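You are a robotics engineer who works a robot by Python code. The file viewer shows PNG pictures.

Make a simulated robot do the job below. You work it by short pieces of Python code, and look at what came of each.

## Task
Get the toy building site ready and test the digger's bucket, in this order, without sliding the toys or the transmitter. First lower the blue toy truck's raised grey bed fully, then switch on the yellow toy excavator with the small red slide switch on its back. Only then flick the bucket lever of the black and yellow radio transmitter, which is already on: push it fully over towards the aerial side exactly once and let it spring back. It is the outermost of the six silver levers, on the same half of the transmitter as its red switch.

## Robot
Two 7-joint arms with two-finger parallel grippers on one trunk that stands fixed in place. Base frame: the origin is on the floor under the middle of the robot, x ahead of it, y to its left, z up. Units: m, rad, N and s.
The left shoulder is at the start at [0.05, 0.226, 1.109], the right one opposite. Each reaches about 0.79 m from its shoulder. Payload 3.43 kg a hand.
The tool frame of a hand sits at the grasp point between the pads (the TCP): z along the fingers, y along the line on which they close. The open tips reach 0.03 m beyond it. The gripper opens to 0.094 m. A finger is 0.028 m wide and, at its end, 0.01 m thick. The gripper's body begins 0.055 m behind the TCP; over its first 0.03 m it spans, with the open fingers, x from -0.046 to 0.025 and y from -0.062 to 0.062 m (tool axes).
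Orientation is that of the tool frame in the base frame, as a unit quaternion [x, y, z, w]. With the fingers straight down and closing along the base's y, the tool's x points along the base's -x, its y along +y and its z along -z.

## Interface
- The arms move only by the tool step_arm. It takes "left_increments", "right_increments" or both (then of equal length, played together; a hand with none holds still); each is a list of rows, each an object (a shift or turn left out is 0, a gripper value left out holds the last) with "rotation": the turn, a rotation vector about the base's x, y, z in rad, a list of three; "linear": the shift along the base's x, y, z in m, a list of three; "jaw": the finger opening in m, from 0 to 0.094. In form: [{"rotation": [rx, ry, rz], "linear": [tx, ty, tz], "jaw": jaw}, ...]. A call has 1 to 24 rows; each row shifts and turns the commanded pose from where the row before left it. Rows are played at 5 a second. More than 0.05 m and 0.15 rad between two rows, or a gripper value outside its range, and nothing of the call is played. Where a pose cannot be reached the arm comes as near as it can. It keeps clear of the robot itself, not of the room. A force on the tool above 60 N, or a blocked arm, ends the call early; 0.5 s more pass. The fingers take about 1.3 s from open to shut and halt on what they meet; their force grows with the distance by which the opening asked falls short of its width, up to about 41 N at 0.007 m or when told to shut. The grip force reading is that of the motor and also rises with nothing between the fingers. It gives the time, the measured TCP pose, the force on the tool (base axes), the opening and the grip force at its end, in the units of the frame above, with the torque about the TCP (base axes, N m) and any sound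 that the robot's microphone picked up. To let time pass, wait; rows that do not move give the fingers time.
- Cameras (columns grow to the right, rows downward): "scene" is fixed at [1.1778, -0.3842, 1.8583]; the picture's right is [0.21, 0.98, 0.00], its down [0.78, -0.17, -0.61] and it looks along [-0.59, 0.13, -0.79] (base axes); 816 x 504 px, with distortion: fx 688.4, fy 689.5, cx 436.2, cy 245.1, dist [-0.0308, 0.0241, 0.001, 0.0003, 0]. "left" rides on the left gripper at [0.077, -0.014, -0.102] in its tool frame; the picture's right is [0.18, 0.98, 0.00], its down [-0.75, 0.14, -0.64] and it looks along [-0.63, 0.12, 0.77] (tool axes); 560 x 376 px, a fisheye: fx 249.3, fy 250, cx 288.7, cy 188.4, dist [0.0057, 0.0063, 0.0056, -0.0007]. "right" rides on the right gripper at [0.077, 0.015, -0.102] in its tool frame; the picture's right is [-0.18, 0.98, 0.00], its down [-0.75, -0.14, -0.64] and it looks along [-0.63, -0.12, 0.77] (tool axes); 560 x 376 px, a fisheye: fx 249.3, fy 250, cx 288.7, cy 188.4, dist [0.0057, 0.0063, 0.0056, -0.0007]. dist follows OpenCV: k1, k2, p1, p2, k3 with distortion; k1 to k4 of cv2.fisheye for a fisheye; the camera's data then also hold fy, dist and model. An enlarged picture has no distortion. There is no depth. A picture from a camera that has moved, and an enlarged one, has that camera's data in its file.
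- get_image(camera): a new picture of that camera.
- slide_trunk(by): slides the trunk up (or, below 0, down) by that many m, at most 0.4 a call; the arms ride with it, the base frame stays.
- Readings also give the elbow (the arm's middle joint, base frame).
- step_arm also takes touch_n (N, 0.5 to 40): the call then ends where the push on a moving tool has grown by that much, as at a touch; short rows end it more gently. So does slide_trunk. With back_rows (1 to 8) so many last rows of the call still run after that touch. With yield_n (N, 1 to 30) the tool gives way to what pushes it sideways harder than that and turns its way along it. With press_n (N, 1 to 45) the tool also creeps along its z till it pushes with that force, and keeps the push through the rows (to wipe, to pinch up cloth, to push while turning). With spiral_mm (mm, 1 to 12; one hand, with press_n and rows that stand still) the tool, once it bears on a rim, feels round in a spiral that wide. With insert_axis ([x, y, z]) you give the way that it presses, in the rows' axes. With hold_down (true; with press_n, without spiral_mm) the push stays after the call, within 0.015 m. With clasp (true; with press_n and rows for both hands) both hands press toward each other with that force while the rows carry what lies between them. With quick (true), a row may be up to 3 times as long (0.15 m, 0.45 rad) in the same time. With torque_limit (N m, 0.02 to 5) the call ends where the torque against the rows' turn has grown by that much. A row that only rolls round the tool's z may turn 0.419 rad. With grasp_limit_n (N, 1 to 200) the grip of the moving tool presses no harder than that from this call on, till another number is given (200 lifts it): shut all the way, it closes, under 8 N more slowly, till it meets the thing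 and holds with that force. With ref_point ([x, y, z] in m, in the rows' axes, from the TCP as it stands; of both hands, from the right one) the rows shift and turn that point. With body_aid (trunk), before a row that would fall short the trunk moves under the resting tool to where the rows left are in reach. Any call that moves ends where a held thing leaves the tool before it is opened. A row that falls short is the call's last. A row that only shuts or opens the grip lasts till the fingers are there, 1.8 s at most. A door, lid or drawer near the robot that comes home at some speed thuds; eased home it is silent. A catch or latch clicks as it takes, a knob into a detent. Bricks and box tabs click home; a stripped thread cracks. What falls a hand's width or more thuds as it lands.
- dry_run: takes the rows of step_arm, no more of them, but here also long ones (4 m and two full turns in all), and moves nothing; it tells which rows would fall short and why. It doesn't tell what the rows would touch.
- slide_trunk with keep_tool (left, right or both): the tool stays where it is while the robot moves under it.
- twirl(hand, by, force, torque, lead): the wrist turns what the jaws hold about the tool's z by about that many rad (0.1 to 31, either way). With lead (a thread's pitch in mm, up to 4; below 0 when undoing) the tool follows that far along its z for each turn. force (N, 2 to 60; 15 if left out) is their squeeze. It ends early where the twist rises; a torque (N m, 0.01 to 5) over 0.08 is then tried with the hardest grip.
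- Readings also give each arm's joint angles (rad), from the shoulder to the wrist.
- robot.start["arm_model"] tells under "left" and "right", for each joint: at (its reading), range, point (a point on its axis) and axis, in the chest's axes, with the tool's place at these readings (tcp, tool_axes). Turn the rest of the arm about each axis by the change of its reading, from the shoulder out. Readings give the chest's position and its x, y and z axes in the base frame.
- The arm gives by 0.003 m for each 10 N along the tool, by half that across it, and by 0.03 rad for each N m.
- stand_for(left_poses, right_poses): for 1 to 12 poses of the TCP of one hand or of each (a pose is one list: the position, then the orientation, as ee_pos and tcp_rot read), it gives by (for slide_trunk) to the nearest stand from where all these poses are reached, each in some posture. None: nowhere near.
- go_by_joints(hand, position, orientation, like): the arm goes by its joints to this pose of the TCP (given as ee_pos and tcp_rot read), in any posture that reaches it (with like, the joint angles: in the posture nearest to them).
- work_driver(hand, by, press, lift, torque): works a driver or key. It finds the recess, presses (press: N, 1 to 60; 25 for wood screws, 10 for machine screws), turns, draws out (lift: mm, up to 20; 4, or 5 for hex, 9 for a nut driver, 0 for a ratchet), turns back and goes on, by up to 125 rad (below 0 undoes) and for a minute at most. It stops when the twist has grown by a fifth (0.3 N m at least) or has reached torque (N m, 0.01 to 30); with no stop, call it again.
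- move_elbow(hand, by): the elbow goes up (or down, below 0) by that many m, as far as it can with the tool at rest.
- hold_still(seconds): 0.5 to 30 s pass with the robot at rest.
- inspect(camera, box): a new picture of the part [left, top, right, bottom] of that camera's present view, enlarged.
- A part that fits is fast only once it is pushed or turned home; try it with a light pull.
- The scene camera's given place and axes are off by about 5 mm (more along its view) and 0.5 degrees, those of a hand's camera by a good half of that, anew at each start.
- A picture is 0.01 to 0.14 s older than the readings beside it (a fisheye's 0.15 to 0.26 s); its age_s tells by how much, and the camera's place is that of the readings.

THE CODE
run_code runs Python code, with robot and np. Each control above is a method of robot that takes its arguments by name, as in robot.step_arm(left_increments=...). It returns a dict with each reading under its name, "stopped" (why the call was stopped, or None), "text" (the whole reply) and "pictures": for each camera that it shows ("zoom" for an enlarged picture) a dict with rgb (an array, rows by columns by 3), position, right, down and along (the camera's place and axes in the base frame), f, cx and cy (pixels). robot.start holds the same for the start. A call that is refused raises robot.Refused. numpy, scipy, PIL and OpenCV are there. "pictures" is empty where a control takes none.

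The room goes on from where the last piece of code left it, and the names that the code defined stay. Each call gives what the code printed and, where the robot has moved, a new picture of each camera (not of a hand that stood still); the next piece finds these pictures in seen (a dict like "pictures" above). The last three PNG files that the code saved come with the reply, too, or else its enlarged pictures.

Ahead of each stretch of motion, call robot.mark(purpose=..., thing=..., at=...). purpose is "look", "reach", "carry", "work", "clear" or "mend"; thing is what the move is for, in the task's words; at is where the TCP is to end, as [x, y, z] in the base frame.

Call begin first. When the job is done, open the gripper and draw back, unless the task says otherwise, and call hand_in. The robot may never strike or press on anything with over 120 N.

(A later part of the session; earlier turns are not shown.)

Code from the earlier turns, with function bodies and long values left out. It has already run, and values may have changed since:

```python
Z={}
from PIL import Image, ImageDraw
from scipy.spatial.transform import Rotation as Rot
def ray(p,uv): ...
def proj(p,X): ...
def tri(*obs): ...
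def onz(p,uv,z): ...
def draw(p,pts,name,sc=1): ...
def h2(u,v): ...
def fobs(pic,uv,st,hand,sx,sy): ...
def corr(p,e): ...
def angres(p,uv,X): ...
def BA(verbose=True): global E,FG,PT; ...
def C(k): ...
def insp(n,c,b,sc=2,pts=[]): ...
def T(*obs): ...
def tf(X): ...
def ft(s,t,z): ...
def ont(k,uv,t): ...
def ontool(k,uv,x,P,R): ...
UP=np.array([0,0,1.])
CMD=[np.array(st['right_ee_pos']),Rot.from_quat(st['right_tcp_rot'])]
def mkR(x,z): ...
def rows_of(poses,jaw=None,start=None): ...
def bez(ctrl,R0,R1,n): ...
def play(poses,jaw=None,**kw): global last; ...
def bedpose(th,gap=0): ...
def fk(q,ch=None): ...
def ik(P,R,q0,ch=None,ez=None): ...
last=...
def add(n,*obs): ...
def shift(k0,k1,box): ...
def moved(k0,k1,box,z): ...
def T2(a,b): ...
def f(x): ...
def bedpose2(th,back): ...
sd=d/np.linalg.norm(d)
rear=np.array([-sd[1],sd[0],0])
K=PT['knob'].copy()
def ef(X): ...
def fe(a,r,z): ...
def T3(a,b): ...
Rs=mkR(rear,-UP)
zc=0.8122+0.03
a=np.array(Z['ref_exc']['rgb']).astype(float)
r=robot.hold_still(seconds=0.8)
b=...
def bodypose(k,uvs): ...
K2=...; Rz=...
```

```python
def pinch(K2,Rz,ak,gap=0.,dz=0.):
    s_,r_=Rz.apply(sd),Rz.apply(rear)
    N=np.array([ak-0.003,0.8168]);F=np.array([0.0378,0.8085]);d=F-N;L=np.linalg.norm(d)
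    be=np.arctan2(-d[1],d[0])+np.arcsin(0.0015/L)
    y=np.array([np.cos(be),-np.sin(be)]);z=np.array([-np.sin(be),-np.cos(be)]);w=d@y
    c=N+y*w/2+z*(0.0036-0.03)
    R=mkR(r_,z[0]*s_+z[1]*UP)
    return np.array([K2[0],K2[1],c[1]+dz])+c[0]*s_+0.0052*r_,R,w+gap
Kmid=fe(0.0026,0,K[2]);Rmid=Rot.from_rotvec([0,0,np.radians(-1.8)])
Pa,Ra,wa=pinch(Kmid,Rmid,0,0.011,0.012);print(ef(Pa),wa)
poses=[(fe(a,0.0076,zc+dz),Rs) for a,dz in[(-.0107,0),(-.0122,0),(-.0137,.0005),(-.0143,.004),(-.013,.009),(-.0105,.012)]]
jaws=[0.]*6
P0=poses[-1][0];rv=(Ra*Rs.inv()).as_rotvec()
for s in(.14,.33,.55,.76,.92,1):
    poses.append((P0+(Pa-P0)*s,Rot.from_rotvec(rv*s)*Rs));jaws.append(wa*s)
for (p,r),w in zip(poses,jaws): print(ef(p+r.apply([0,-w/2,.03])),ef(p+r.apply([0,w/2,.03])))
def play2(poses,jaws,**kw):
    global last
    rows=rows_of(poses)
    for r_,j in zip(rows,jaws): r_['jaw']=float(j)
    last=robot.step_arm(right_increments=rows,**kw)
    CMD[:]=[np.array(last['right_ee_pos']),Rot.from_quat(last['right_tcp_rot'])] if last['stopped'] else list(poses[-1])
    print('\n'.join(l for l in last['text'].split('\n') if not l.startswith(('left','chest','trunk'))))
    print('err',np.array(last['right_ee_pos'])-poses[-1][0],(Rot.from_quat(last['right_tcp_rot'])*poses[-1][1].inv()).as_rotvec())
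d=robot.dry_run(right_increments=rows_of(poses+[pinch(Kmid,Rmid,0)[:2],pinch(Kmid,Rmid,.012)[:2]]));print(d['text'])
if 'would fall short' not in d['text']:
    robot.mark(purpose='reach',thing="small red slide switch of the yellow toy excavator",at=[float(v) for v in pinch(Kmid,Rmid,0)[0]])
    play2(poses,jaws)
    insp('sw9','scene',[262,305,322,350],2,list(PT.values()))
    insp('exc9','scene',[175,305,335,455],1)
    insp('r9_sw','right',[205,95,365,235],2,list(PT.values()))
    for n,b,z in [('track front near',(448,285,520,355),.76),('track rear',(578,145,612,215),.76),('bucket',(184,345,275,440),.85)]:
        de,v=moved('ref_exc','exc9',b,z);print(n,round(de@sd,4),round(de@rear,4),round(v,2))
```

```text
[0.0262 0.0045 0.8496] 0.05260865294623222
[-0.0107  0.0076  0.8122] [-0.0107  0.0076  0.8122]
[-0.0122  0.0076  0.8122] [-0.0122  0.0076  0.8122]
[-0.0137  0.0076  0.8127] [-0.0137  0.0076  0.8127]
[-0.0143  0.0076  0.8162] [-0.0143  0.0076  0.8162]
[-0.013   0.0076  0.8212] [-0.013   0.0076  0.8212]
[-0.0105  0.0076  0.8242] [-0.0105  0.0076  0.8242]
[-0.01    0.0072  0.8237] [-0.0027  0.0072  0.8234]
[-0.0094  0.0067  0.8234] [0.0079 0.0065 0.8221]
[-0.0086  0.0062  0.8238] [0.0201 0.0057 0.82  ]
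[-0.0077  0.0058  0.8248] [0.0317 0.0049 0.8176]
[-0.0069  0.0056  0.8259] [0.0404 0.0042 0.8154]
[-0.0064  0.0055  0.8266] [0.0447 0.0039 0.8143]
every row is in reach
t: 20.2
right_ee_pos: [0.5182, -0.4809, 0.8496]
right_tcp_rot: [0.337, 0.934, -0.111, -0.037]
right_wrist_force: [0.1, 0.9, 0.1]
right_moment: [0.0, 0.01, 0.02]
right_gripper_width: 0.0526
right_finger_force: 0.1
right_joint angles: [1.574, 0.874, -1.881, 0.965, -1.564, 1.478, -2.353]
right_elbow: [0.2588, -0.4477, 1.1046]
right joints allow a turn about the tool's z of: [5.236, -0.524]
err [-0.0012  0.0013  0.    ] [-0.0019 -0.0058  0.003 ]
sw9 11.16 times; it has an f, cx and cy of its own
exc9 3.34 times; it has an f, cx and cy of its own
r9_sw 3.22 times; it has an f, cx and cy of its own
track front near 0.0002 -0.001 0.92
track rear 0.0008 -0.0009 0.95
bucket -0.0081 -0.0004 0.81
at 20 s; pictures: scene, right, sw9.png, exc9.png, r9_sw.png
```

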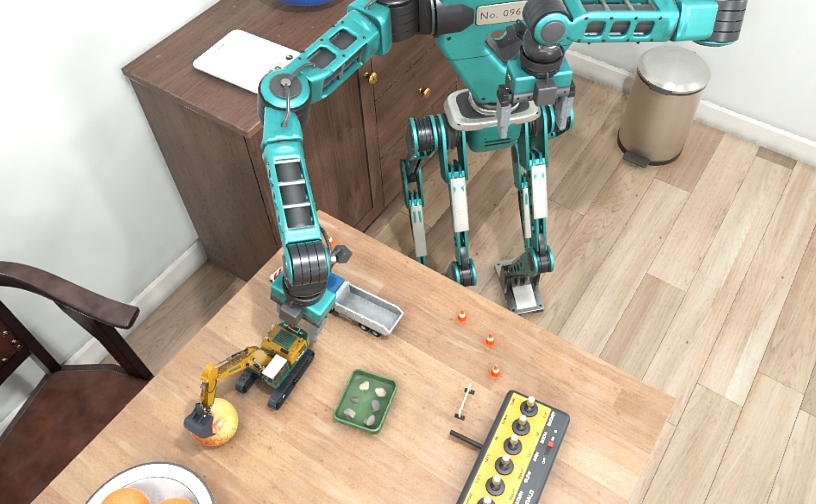

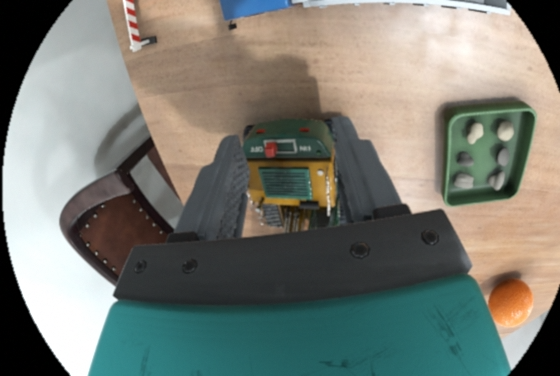

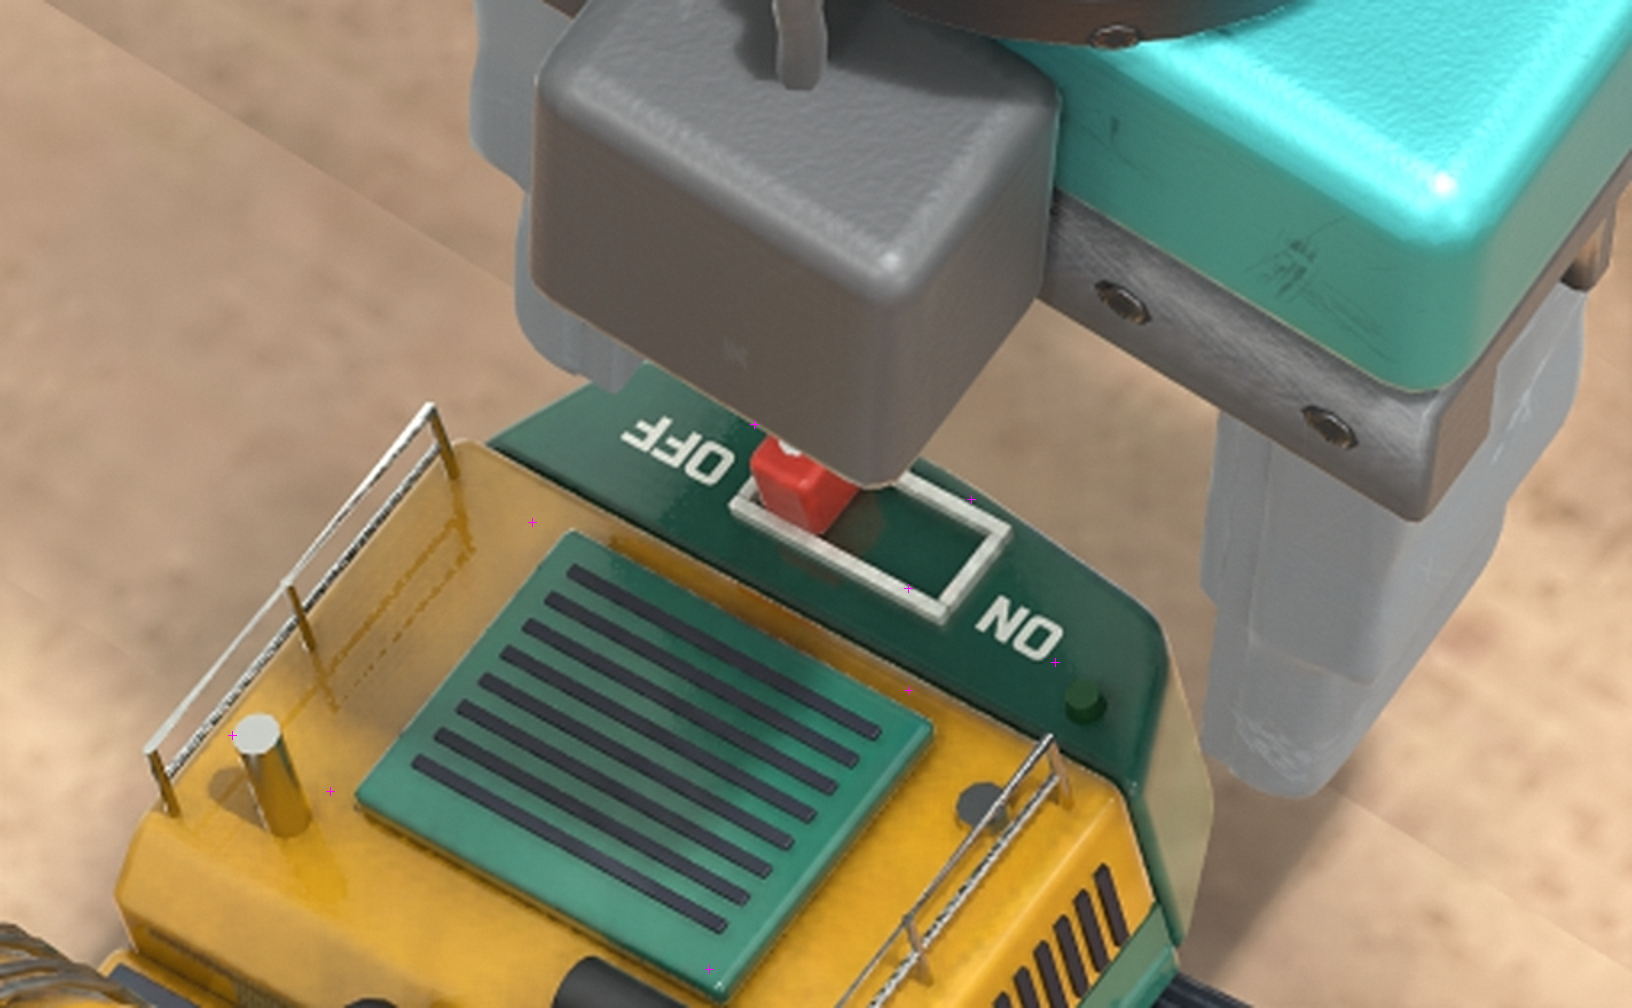

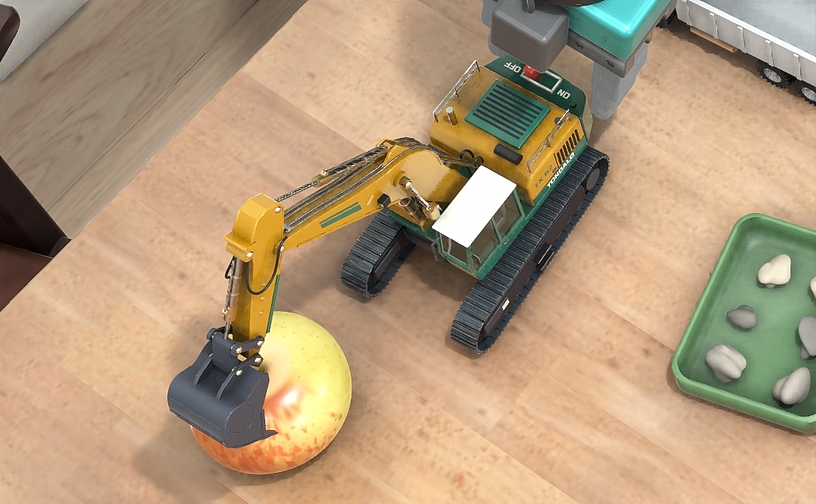

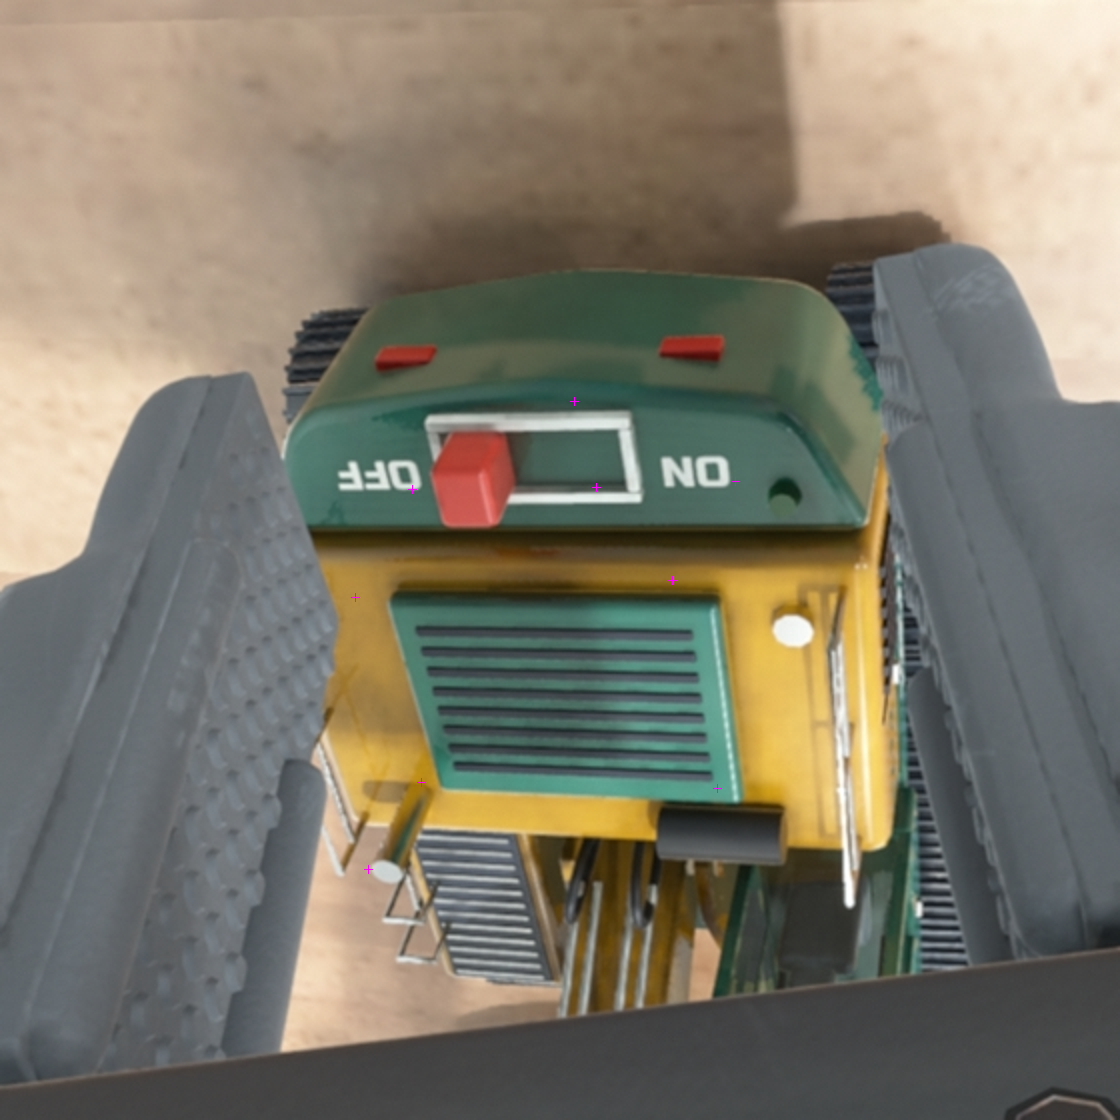

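```python
off=-0.0012*rear
Pb,Rb,wb=pinch(K2,Rz,0.0006,0.006);Pb=Pb+off
poses=bez([CMD[0],Pb+[0,0,.008],Pb],CMD[1],Rb,5)
play2(poses,[wa,wa,wa,wb,wb],touch_n=2.5,grasp_limit_n=6)
P=np.array(last['right_ee_pos']);R=Rot.from_quat(last['right_tcp_rot']);w=last['right_gripper_width']
def ef2(X,K2=K2,Rz=Rz): return np.array([(X-K2)@Rz.apply(sd),(X-K2)@Rz.apply(rear),X[2]])
print(ef2(P+R.apply([-.0137,-w/2,.03])),ef2(P+R.apply([-.0137,w/2,.03])))
insp('sw10','scene',[262,305,322,350],2)
insp('r10_sw','right',[205,95,365,235],2)
```

```text
t: 21.5
right_ee_pos: [0.5214, -0.4822, 0.838]
right_tcp_rot: [0.349, 0.93, -0.11, -0.039]
right_wrist_force: [-0.4, -0.6, 0.1]
right_moment: [0.02, -0.03, -0.01]
right_gripper_width: 0.0465
right_finger_force: 0.0
right_joint angles: [1.545, 0.848, -1.878, 0.916, -1.555, 1.463, -2.346]
right_elbow: [0.2653, -0.4413, 1.0956]
right joints allow a turn about the tool's z of: [5.236, -0.524]
err [-0.0007 -0.0004  0.0004] [ 0.0019 -0.0073 -0.0003]
[-0.0064 -0.0095  0.8143] [ 0.0388 -0.0096  0.8035]
sw10 11.16 times; it has an f, cx and cy of its own
r10_sw 3.22 times; it has an f, cx and cy of its own
at 21 s; pictures: scene, right, sw10.png, r10_sw.png
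```

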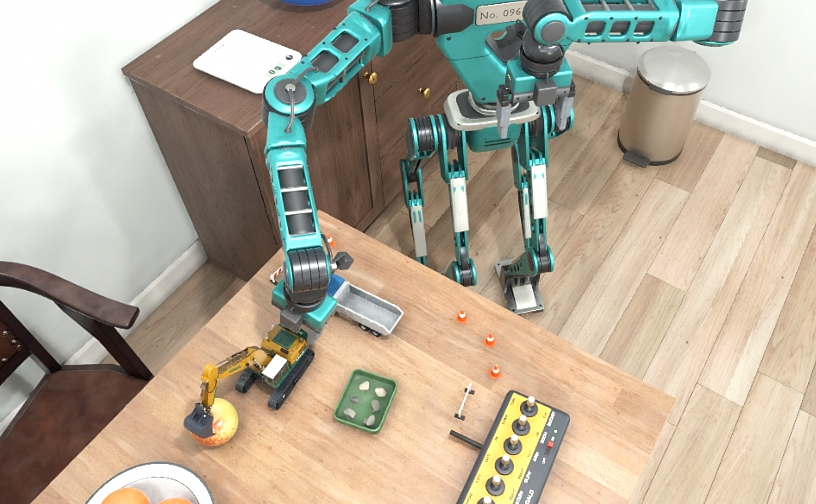

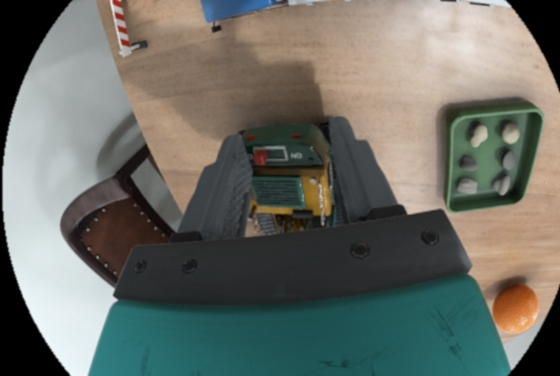

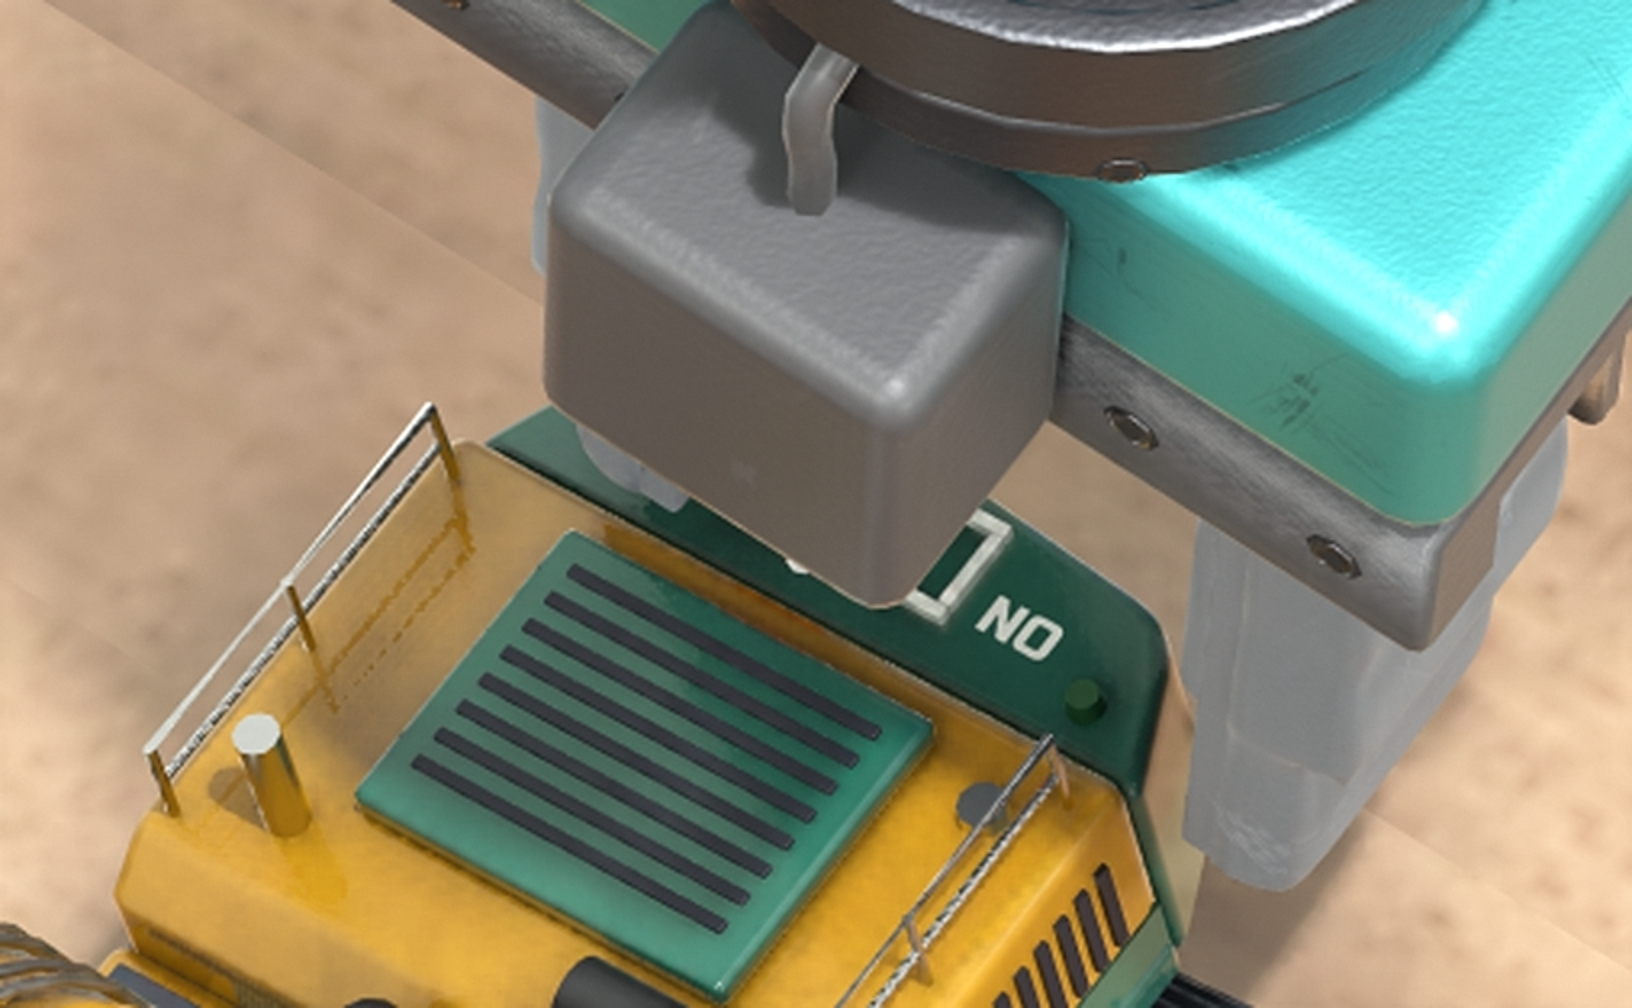

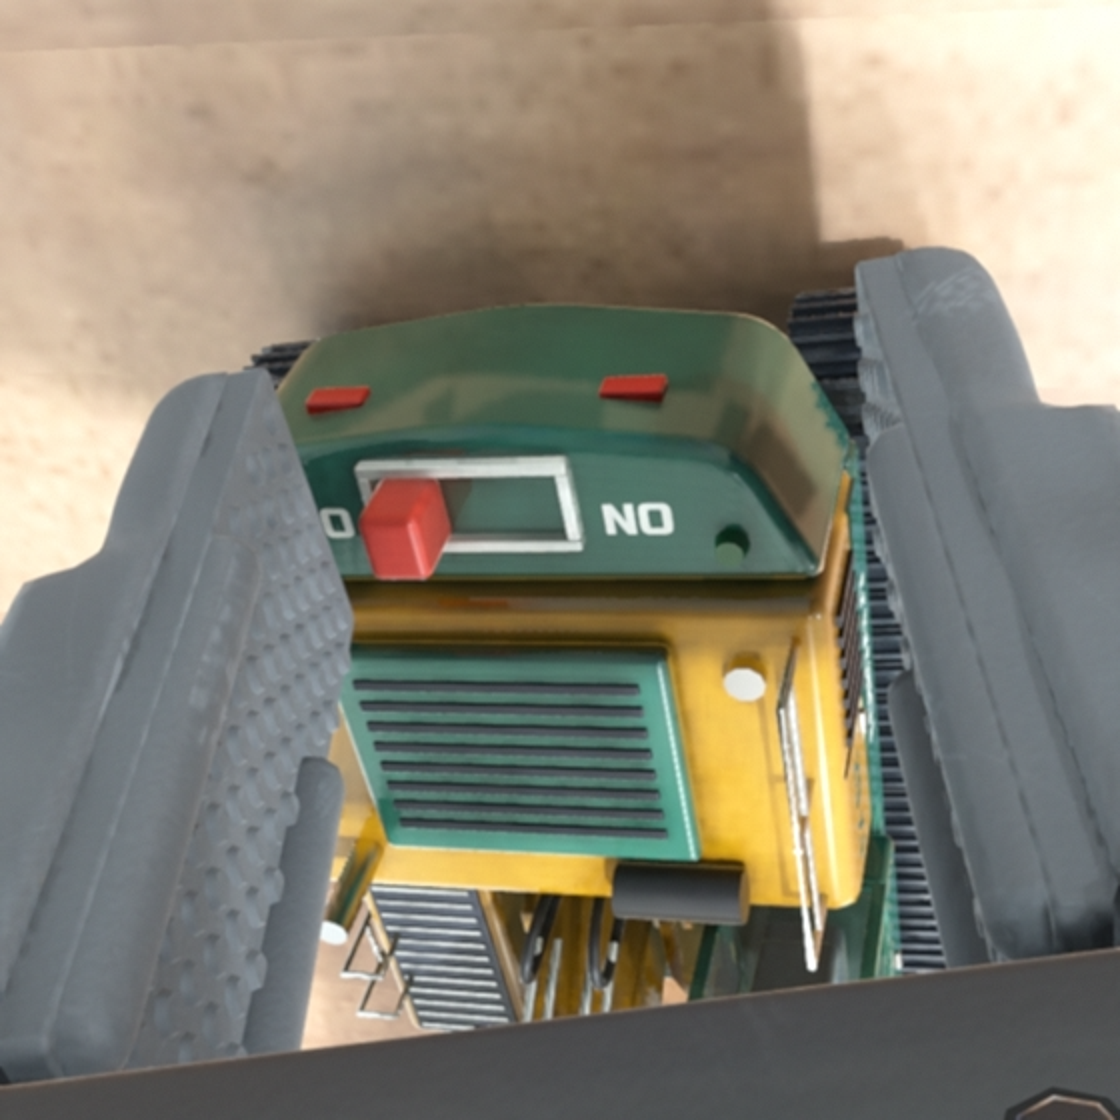

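```python
def pinch(K2,Rz,ak,gap=0.,dz=0.):
    s_,r_=Rz.apply(sd),Rz.apply(rear)
    N=np.array([ak-0.003,0.8168]);F=np.array([0.0378,0.8037]);d=F-N;L=np.linalg.norm(d)
    be=np.arctan2(-d[1],d[0])+np.arcsin(-0.0036/L)
    y=np.array([np.cos(be),-np.sin(be)]);z=np.array([-np.sin(be),-np.cos(be)]);w=d@y
    c=N+y*w/2+z*(0.0036-0.03)
    R=mkR(r_,z[0]*s_+z[1]*UP)
    return np.array([K2[0],K2[1],c[1]+dz])+c[0]*s_+0.0052*r_,R,w+gap
off=-0.0008*rear-0.0003*UP
poses=[];jaws=[]
p,r,w=pinch(K2,Rz,0.0006);poses+=[((CMD[0]+p+off)/2,r),(p+off,r),(p+off,r)];jaws+=[0.0434,0.0403,0.0403]
for i in range(1,9):
    s=i/8;Kk=K2+(fe(0.0008,0,K[2])-K2)*s;Rk=Rot.from_rotvec([0,0,np.radians(-3.08+2.6*s)])
    p,r,w=pinch(Kk,Rk,0.0006+0.0114*s);poses.append((p+off,r));jaws.append(0.0403-0.0031*((i+1)//2));print(ef(p),w,jaws[-1])
robot.mark(purpose='work',thing="small red slide switch of the yellow toy excavator",at=[float(v) for v in poses[-1][0]])
play2(poses,jaws,touch_n=5,grasp_limit_n=6)
insp('exc11','scene',[175,305,335,455],1)
insp('r11_sw','right',[205,95,365,235],2,list(PT.values()))
for n,b,z in [('track front near',(448,285,520,355),.76),('track rear',(578,145,612,215),.76),('bucket',(184,345,275,440),.85)]:
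    de,v=moved('ref_exc','exc11',b,z);print(n,round(de@sd,4),round(de@rear,4),round(v,2))
```

```text
[0.0289 0.0039 0.8377] 0.04076948153950453 0.037200000000000004
[0.0295 0.004  0.8376] 0.039416652572231446 0.037200000000000004
[0.03   0.0041 0.8375] 0.03806909015198551 0.034100000000000005
[0.0305 0.0043 0.8375] 0.03672737398725915 0.034100000000000005
[0.0311 0.0044 0.8374] 0.03539216897846189 0.031000000000000003
[0.0317 0.0046 0.8373] 0.03406424078120632 0.031000000000000003
[0.0323 0.0048 0.8372] 0.03274447472475318 0.0279
[0.0329 0.0049 0.8371] 0.03143389889911845 0.0279
t: 24.3
right_ee_pos: [0.5226, -0.4762, 0.8372]
right_tcp_rot: [0.324, 0.933, -0.146, -0.049]
right_wrist_force: [0.5, 0.2, 0.0]
right_moment: [0.0, -0.03, 0.02]
right_gripper_width: 0.0302
right_finger_force: 6.5
right_joint angles: [1.545, 0.803, -1.904, 0.899, -1.592, 1.497, -2.361]
right_elbow: [0.2772, -0.4307, 1.098]
right joints allow a turn about the tool's z of: [5.236, -0.524]
heard: click
err [-0.0012  0.0009  0.0004] [ 0.0008 -0.0047  0.0039]
exc11 3.34 times; it has an f, cx and cy of its own
r11_sw 3.22 times; it has an f, cx and cy of its own
track front near -0.0002 -0.0005 0.91
track rear -0.0015 -0.0004 0.89
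bucket -0.0079 -0.0011 0.83
at 24 s; pictures: scene, right, exc11.png, r11_sw.png
```

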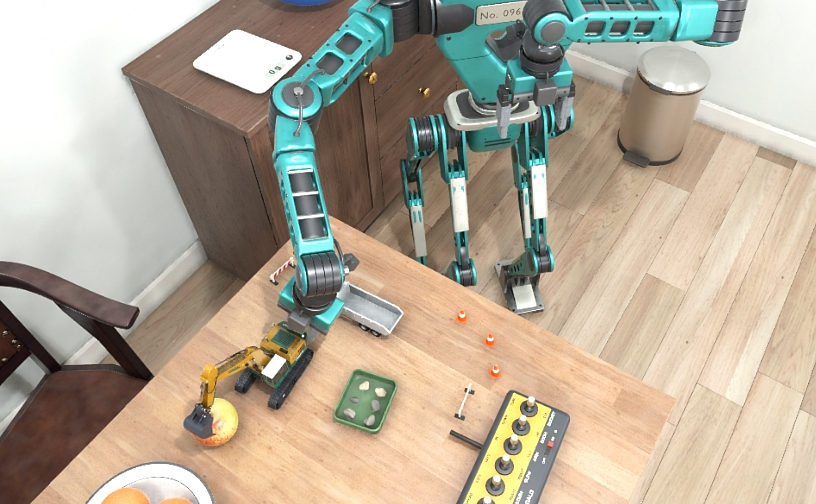

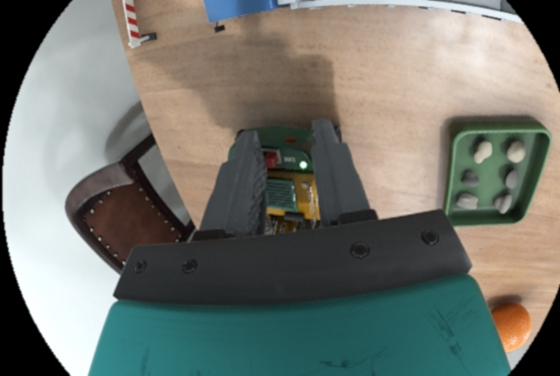

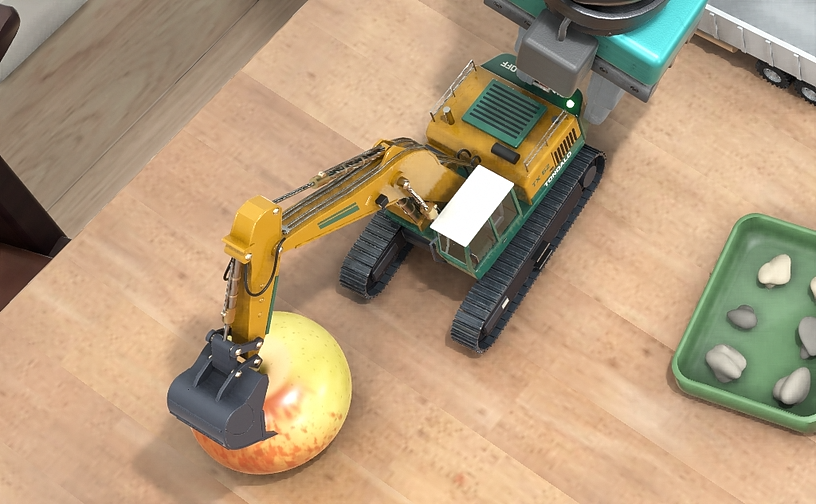

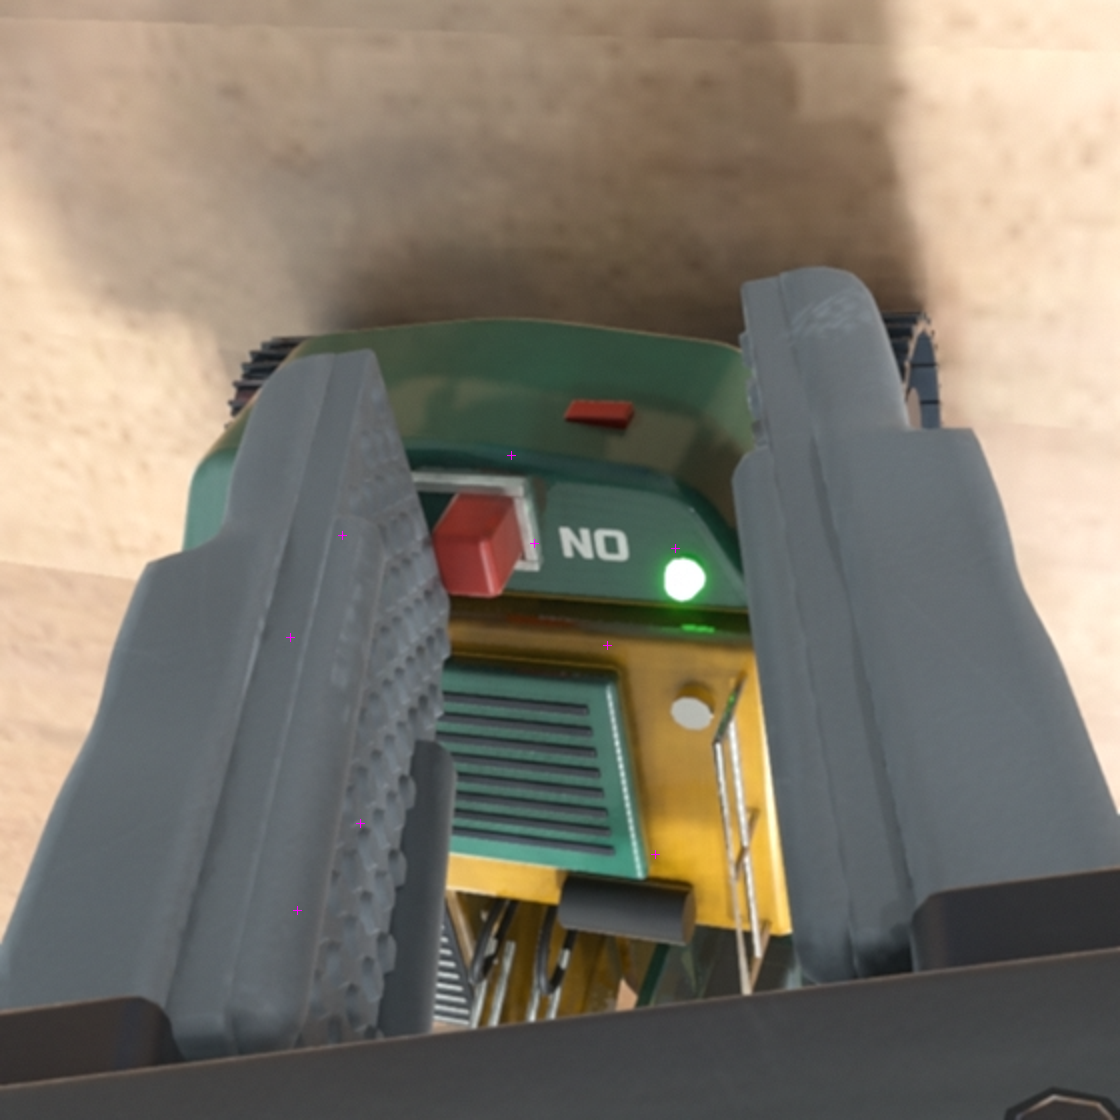

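```python
print(last['pictures'].keys())
a=onz(C('tx'),(421,68),.784);b=onz(C('tx'),(227,500),.784);la=(b-a)/np.linalg.norm(b-a);aer=np.array([la[1],-la[0],0]);print(np.degrees(np.arctan2(la[1],la[0])))
LV=PT['lev1'].copy()
def lf(X): return np.array([(X-LV)@la,(X-LV)@aer,X[2]])
def fl(q,p,z): return np.array([LV[0],LV[1],z])+q*la+p*aer
print('ycorner',lf(PT['ycorner']),'lev2',lf(PT['lev2']))
X,e=tri((C('tx'),(253,35)),(C('r1_tx'),h2(536,965)));print('barrier near top',lf(X),e)
X,e=tri((C('tx'),(212,141)),(C('r1_tx'),h2(498,1079)));print('barrier far top',lf(X),e)
print('feet',lf(onz(C('tx'),(250,62),.752)),lf(onz(C('tx'),(211,162),.752)),'cone',lf(PT['cone3']))
for z in(.755,.765,.775):print('wall scene',lf(onz(C('lev'),h2(60,660),z)),lf(onz(C('lev'),h2(292,170),z)),'hand',lf(onz(C('r1_tx'),h2(680,1020),z)),lf(onz(C('r1_tx'),h2(764,890),z)))
print('ring',lf(T(('lev',(705,420)),('r1_tx',(1002,942)))[0]))
for uv in[(672,290),(815,285)]:print('knob side',lf(onz(C('lev'),h2(*uv),.817)))
X,e=tri((C('exc'),(269,392)),(C('l_exc'),(280,314)));print('apple',ef(X),e, 82/2300*np.linalg.norm(X-C('exc')['position'])*.92)
X,e=tri((C('exc'),(272,368)),(C('l_exc'),(228,412)));print('bucket pivot?',ef(X),e)
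insp('bk','scene',[180,385,250,450],1)
```

```text
dict_keys([])
-37.65103858166372
ycorner [-0.017   0.0338  0.7841] lev2 [ 0.0349 -0.0002  0.8208]
barrier near top [-0.0038  0.1081  0.7755] [0.0001 0.0001]
barrier far top [0.0501 0.1039 0.7756] [0.0002 0.0002]
feet [-0.002   0.1079  0.752 ] [0.0492 0.1038 0.752 ] cone [-0.0541  0.0813  0.7799]
wall scene [0.0324 0.0477 0.755 ] [-0.0228  0.047   0.755 ] hand [0.0355 0.0425 0.755 ] [-0.0168  0.0417  0.755 ]
wall scene [0.0367 0.0466 0.765 ] [-0.018   0.0459  0.765 ] hand [0.0303 0.0487 0.765 ] [-0.0203  0.0479  0.765 ]
wall scene [0.041  0.0456 0.775 ] [-0.0132  0.0448  0.775 ] hand [0.0252 0.0548 0.775 ] [-0.0238  0.054   0.775 ]
ring [-0.0018 -0.0005  0.7868]
knob side [0.0029 0.0053 0.817 ]
knob side [-0.0032 -0.0061  0.817 ]
apple [-0.0269 -0.199   0.7827] [0.0021 0.0021] 0.04042166790936164
bucket pivot? [ 0.0109 -0.2094  0.8679] [0.0007 0.0007]
bk 7.69 times; it has an f, cx and cy of its own
at 24 s; pictures: bk.png
```

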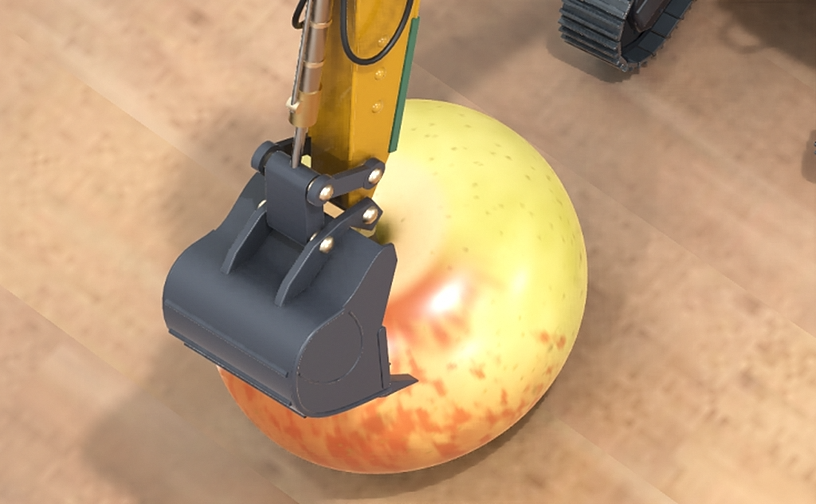

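```python
GAM=np.radians(20);ZP=0.785;LL=0.036;RHO=0.0057;FW=np.array([0.0465,0.772]);DN=0.009
def lpinch(th,gap=0.,dz=0.):
    t=np.radians(th);Ek=np.array([LL*np.sin(t)-RHO*np.cos(t),ZP+LL*np.cos(t)+RHO*np.sin(t)])
    d=FW-Ek;L=np.linalg.norm(d);be=np.arctan2(-d[1],d[0])-np.arcsin((DN+0.0137*np.sin(GAM))/L)
    n=np.array([np.cos(be),-np.sin(be)]);z=np.array([-np.sin(be),-np.cos(be)]);w=d@n
    c=Ek+n*w/2+z*DN
    z3=(z[0]*aer+z[1]*UP)*np.cos(GAM)+la*np.sin(GAM);R=mkR(-la,z3)
    return fl(0.005,c[0],c[1]+dz)-0.03*z3,R,w+gap-0.0016
for th,g in[(0,.012),(0,0),(14,0),(28,0),(28,.01)]:
    p,r,w=lpinch(th,g);print(th,p,round(w,4),'beta',np.degrees(np.arcsin(r.apply([0,1,0])[2])).round(1),*ik(p,r,np.array(last['right_joint angles'])))
    print('   ',*[lf(p+r.apply(v)) for v in([.0137,-w/2,.03],[.0137,-w/2-.0103,.03],[.0137,-w/2-.016,-.04],[.025,-.062,-.055],[.0137,w/2,.03],[-.0137,w/2,.03])])
Pl,Rl,wl=lpinch(0,.012,0.035)
Pup=CMD[0]+[0,0,.035]
p5=bez([Pup,Pup+[0,0.01,.07],Pl+[-.03,-.04,.07],Pl],CMD[1],Rl,18)
for p,r in p5: print(p,min((p+r.apply([x,y,.03]))[2] for x in(-.014,.014) for y in(-.05,.05)))
print(robot.dry_run(right_increments=rows_of([(Pup,CMD[1])]+p5+[lpinch(0)[:2],lpinch(14)[:2],lpinch(28)[:2],lpinch(0,0,.08)[:2]]))['text'])
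```

```text
0 [ 0.7091 -0.1539  0.8185] 0.0807 beta 32.2 [ 1.3706  0.3163 -1.7009  0.7761 -1.7244  0.6613 -1.8195] 3.260135061259069e-06 [ 0.3382 -0.3004  1.0481]
    [-0.0079  0.0509  0.7692] [-0.0079  0.0596  0.7637] [-0.0318  0.0995  0.8164] [-0.0476  0.1097  0.822 ] [-0.0079 -0.0174  0.8122] [ 0.0179 -0.0124  0.8201]
0 [ 0.7091 -0.1539  0.8185] 0.0687 beta 32.2 [ 1.3706  0.3163 -1.7009  0.7761 -1.7244  0.6613 -1.8195] 3.260135061259069e-06 [ 0.3382 -0.3004  1.0481]
    [-0.0079  0.0458  0.7724] [-0.0079  0.0545  0.7669] [-0.0318  0.0944  0.8196] [-0.0476  0.1097  0.822 ] [-0.0079 -0.0123  0.809 ] [ 0.0179 -0.0073  0.8169]
14 [ 0.7054 -0.1587  0.8175] 0.0626 beta 36.7 [ 1.3414  0.3847 -1.6666  0.8639 -1.7709  0.5875 -1.7753] 4.656213571532414e-06 [ 0.3307 -0.3203  1.0417]
    [-0.0079  0.0459  0.7725] [-0.0079  0.0541  0.7663] [-0.0318  0.098   0.8157] [-0.0476  0.1159  0.8151] [-0.0079 -0.0044  0.8099] [0.0179 0.0012 0.8174]
28 [ 0.7019 -0.1632  0.8156] 0.0555 beta 40.4 [ 1.3083  0.435  -1.6321  0.9221 -1.8068  0.5247 -1.7505] 5.986408355705533e-06 [ 0.3235 -0.3347  1.0344]
    [-0.0079  0.0459  0.7725] [-0.0079  0.0537  0.7658] [-0.0318  0.1007  0.8122] [-0.0476  0.1212  0.8082] [-0.0079  0.0036  0.8085] [0.0179 0.0097 0.8157]
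28 [ 0.7019 -0.1632  0.8156] 0.0655 beta 40.4 [ 1.3083  0.435  -1.6321  0.9221 -1.8068  0.5247 -1.7505] 5.986408355705533e-06 [ 0.3235 -0.3347  1.0344]
    [-0.0079  0.0497  0.7693] [-0.0079  0.0575  0.7626] [-0.0318  0.1045  0.809 ] [-0.0476  0.1212  0.8082] [-0.0079 -0.0002  0.8118] [0.0179 0.0059 0.8189]
[ 0.5239 -0.4765  0.8748] 0.8310557639374132
[ 0.5253 -0.4729  0.8829] 0.8398678488558274
[ 0.5299 -0.4632  0.893 ] 0.8510930919308571
[ 0.5382 -0.4473  0.902 ] 0.8616036960406755
[ 0.5495 -0.4263  0.9087] 0.8704562519046681
[ 0.5631 -0.4015  0.9133] 0.8775679008436535
[ 0.5786 -0.3738  0.9156] 0.8829792969080614
[ 0.5952 -0.3444  0.9159] 0.881865164889812
[ 0.6125 -0.3141  0.9142] 0.8763266198311728
[ 0.6298 -0.284   0.9107] 0.8691650184170141
[ 0.6466 -0.2551  0.9054] 0.86063281620619
[ 0.6624 -0.2284  0.8985] 0.8509781340649821
[ 0.6765 -0.2049  0.8903] 0.8404686023160202
[ 0.6885 -0.1853  0.881 ] 0.829454198529094
[ 0.698  -0.1703  0.8714] 0.8185074433972758
[ 0.7044 -0.1605  0.8625] 0.808670908962578
[ 0.708  -0.1554  0.856 ] 0.8015976026314956
[ 0.7091 -0.1539  0.8535] 0.7990000732815417
every row is in reach
at 24 s; pictures: scene
```

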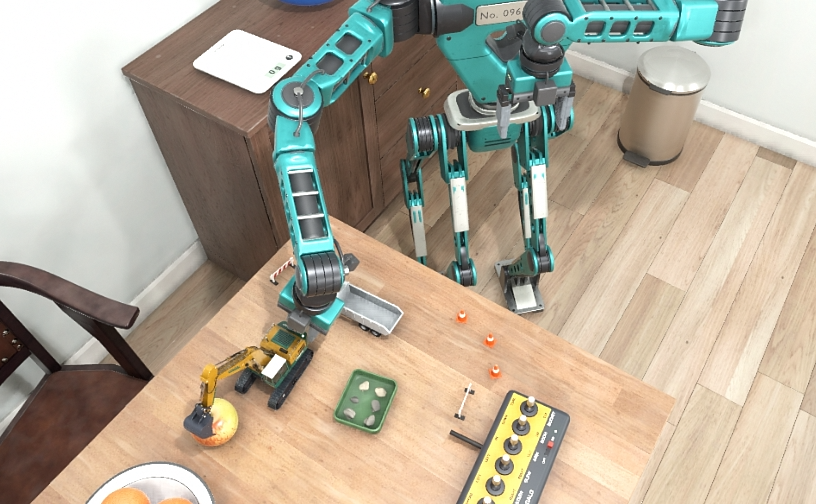

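```python
robot.mark(purpose='clear',thing="small red slide switch of the yellow toy excavator",at=[float(v) for v in Pup])
P0,R0=CMD
play2([(P0,R0),(P0+[0,0,.006],R0),(P0+[0,0,.021],R0),(Pup,R0)],[0.042]*4)
if not last['stopped']:
    robot.mark(purpose='reach',thing="bucket lever of the radio transmitter",at=[float(v) for v in lpinch(0)[0]])
    play2(p5,[0.042]*3+[wl]*15)
    insp('exc12','scene',[175,305,335,455],1)
    for n,b,z in [('track front near',(448,285,520,355),.76),('track rear',(578,145,612,215),.76),('bucket',(184,345,275,440),.85)]:
        de,v=moved('ref_exc','exc12',b,z);print(n,round(de@sd,4),round(de@rear,4),round(v,2))
    mk=[LV,PT['lev2'],PT['ycorner'],fl(0,0,ZP),fl(-.008,*FW),fl(.018,*FW)]
    insp('tx12','scene',[430,375,590,504],1,mk)
    insp('r12_lv','right',[190,60,410,240],2,mk)
```

```text
t: 26.0
right_ee_pos: [0.5239, -0.478, 0.8711]
right_tcp_rot: [0.324, 0.933, -0.146, -0.049]
right_wrist_force: [0.4, -0.1, -0.3]
right_moment: [0.02, -0.01, 0.01]
right_gripper_width: 0.0422
right_finger_force: 0.0
right_joint angles: [1.614, 0.826, -1.895, 0.935, -1.599, 1.567, -2.363]
right_elbow: [0.27, -0.4354, 1.1147]
right joints allow a turn about the tool's z of: [5.236, -0.524]
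err [ 0.0001 -0.0009 -0.0007] [ 0.0008 -0.0047  0.0039]
t: 30.0
right_ee_pos: [0.7096, -0.1543, 0.854]
right_tcp_rot: [0.35, 0.88, 0.203, 0.248]
right_wrist_force: [-0.3, 0.1, -0.3]
right_moment: [0.03, -0.02, 0.01]
right_gripper_width: 0.0801
right_finger_force: 0.1
right_joint angles: [1.442, 0.354, -1.707, 0.862, -1.731, 0.721, -1.773]
right_elbow: [0.3397, -0.3095, 1.067]
right joints allow a turn about the tool's z of: [4.887, -1.222]
err [ 0.0005 -0.0004  0.0005] [-0.0043 -0.003  -0.0001]
exc12 3.34 times; it has an f, cx and cy of its own
track front near -0.0002 -0.0005 0.91
track rear -0.0015 -0.0004 0.94
bucket -0.008 -0.0012 0.83
tx12 3.88 times; it has an f, cx and cy of its own
r12_lv 2.15 times; it has an f, cx and cy of its own
at 30 s; pictures: scene, right, exc12.png, tx12.png, r12_lv.png
```

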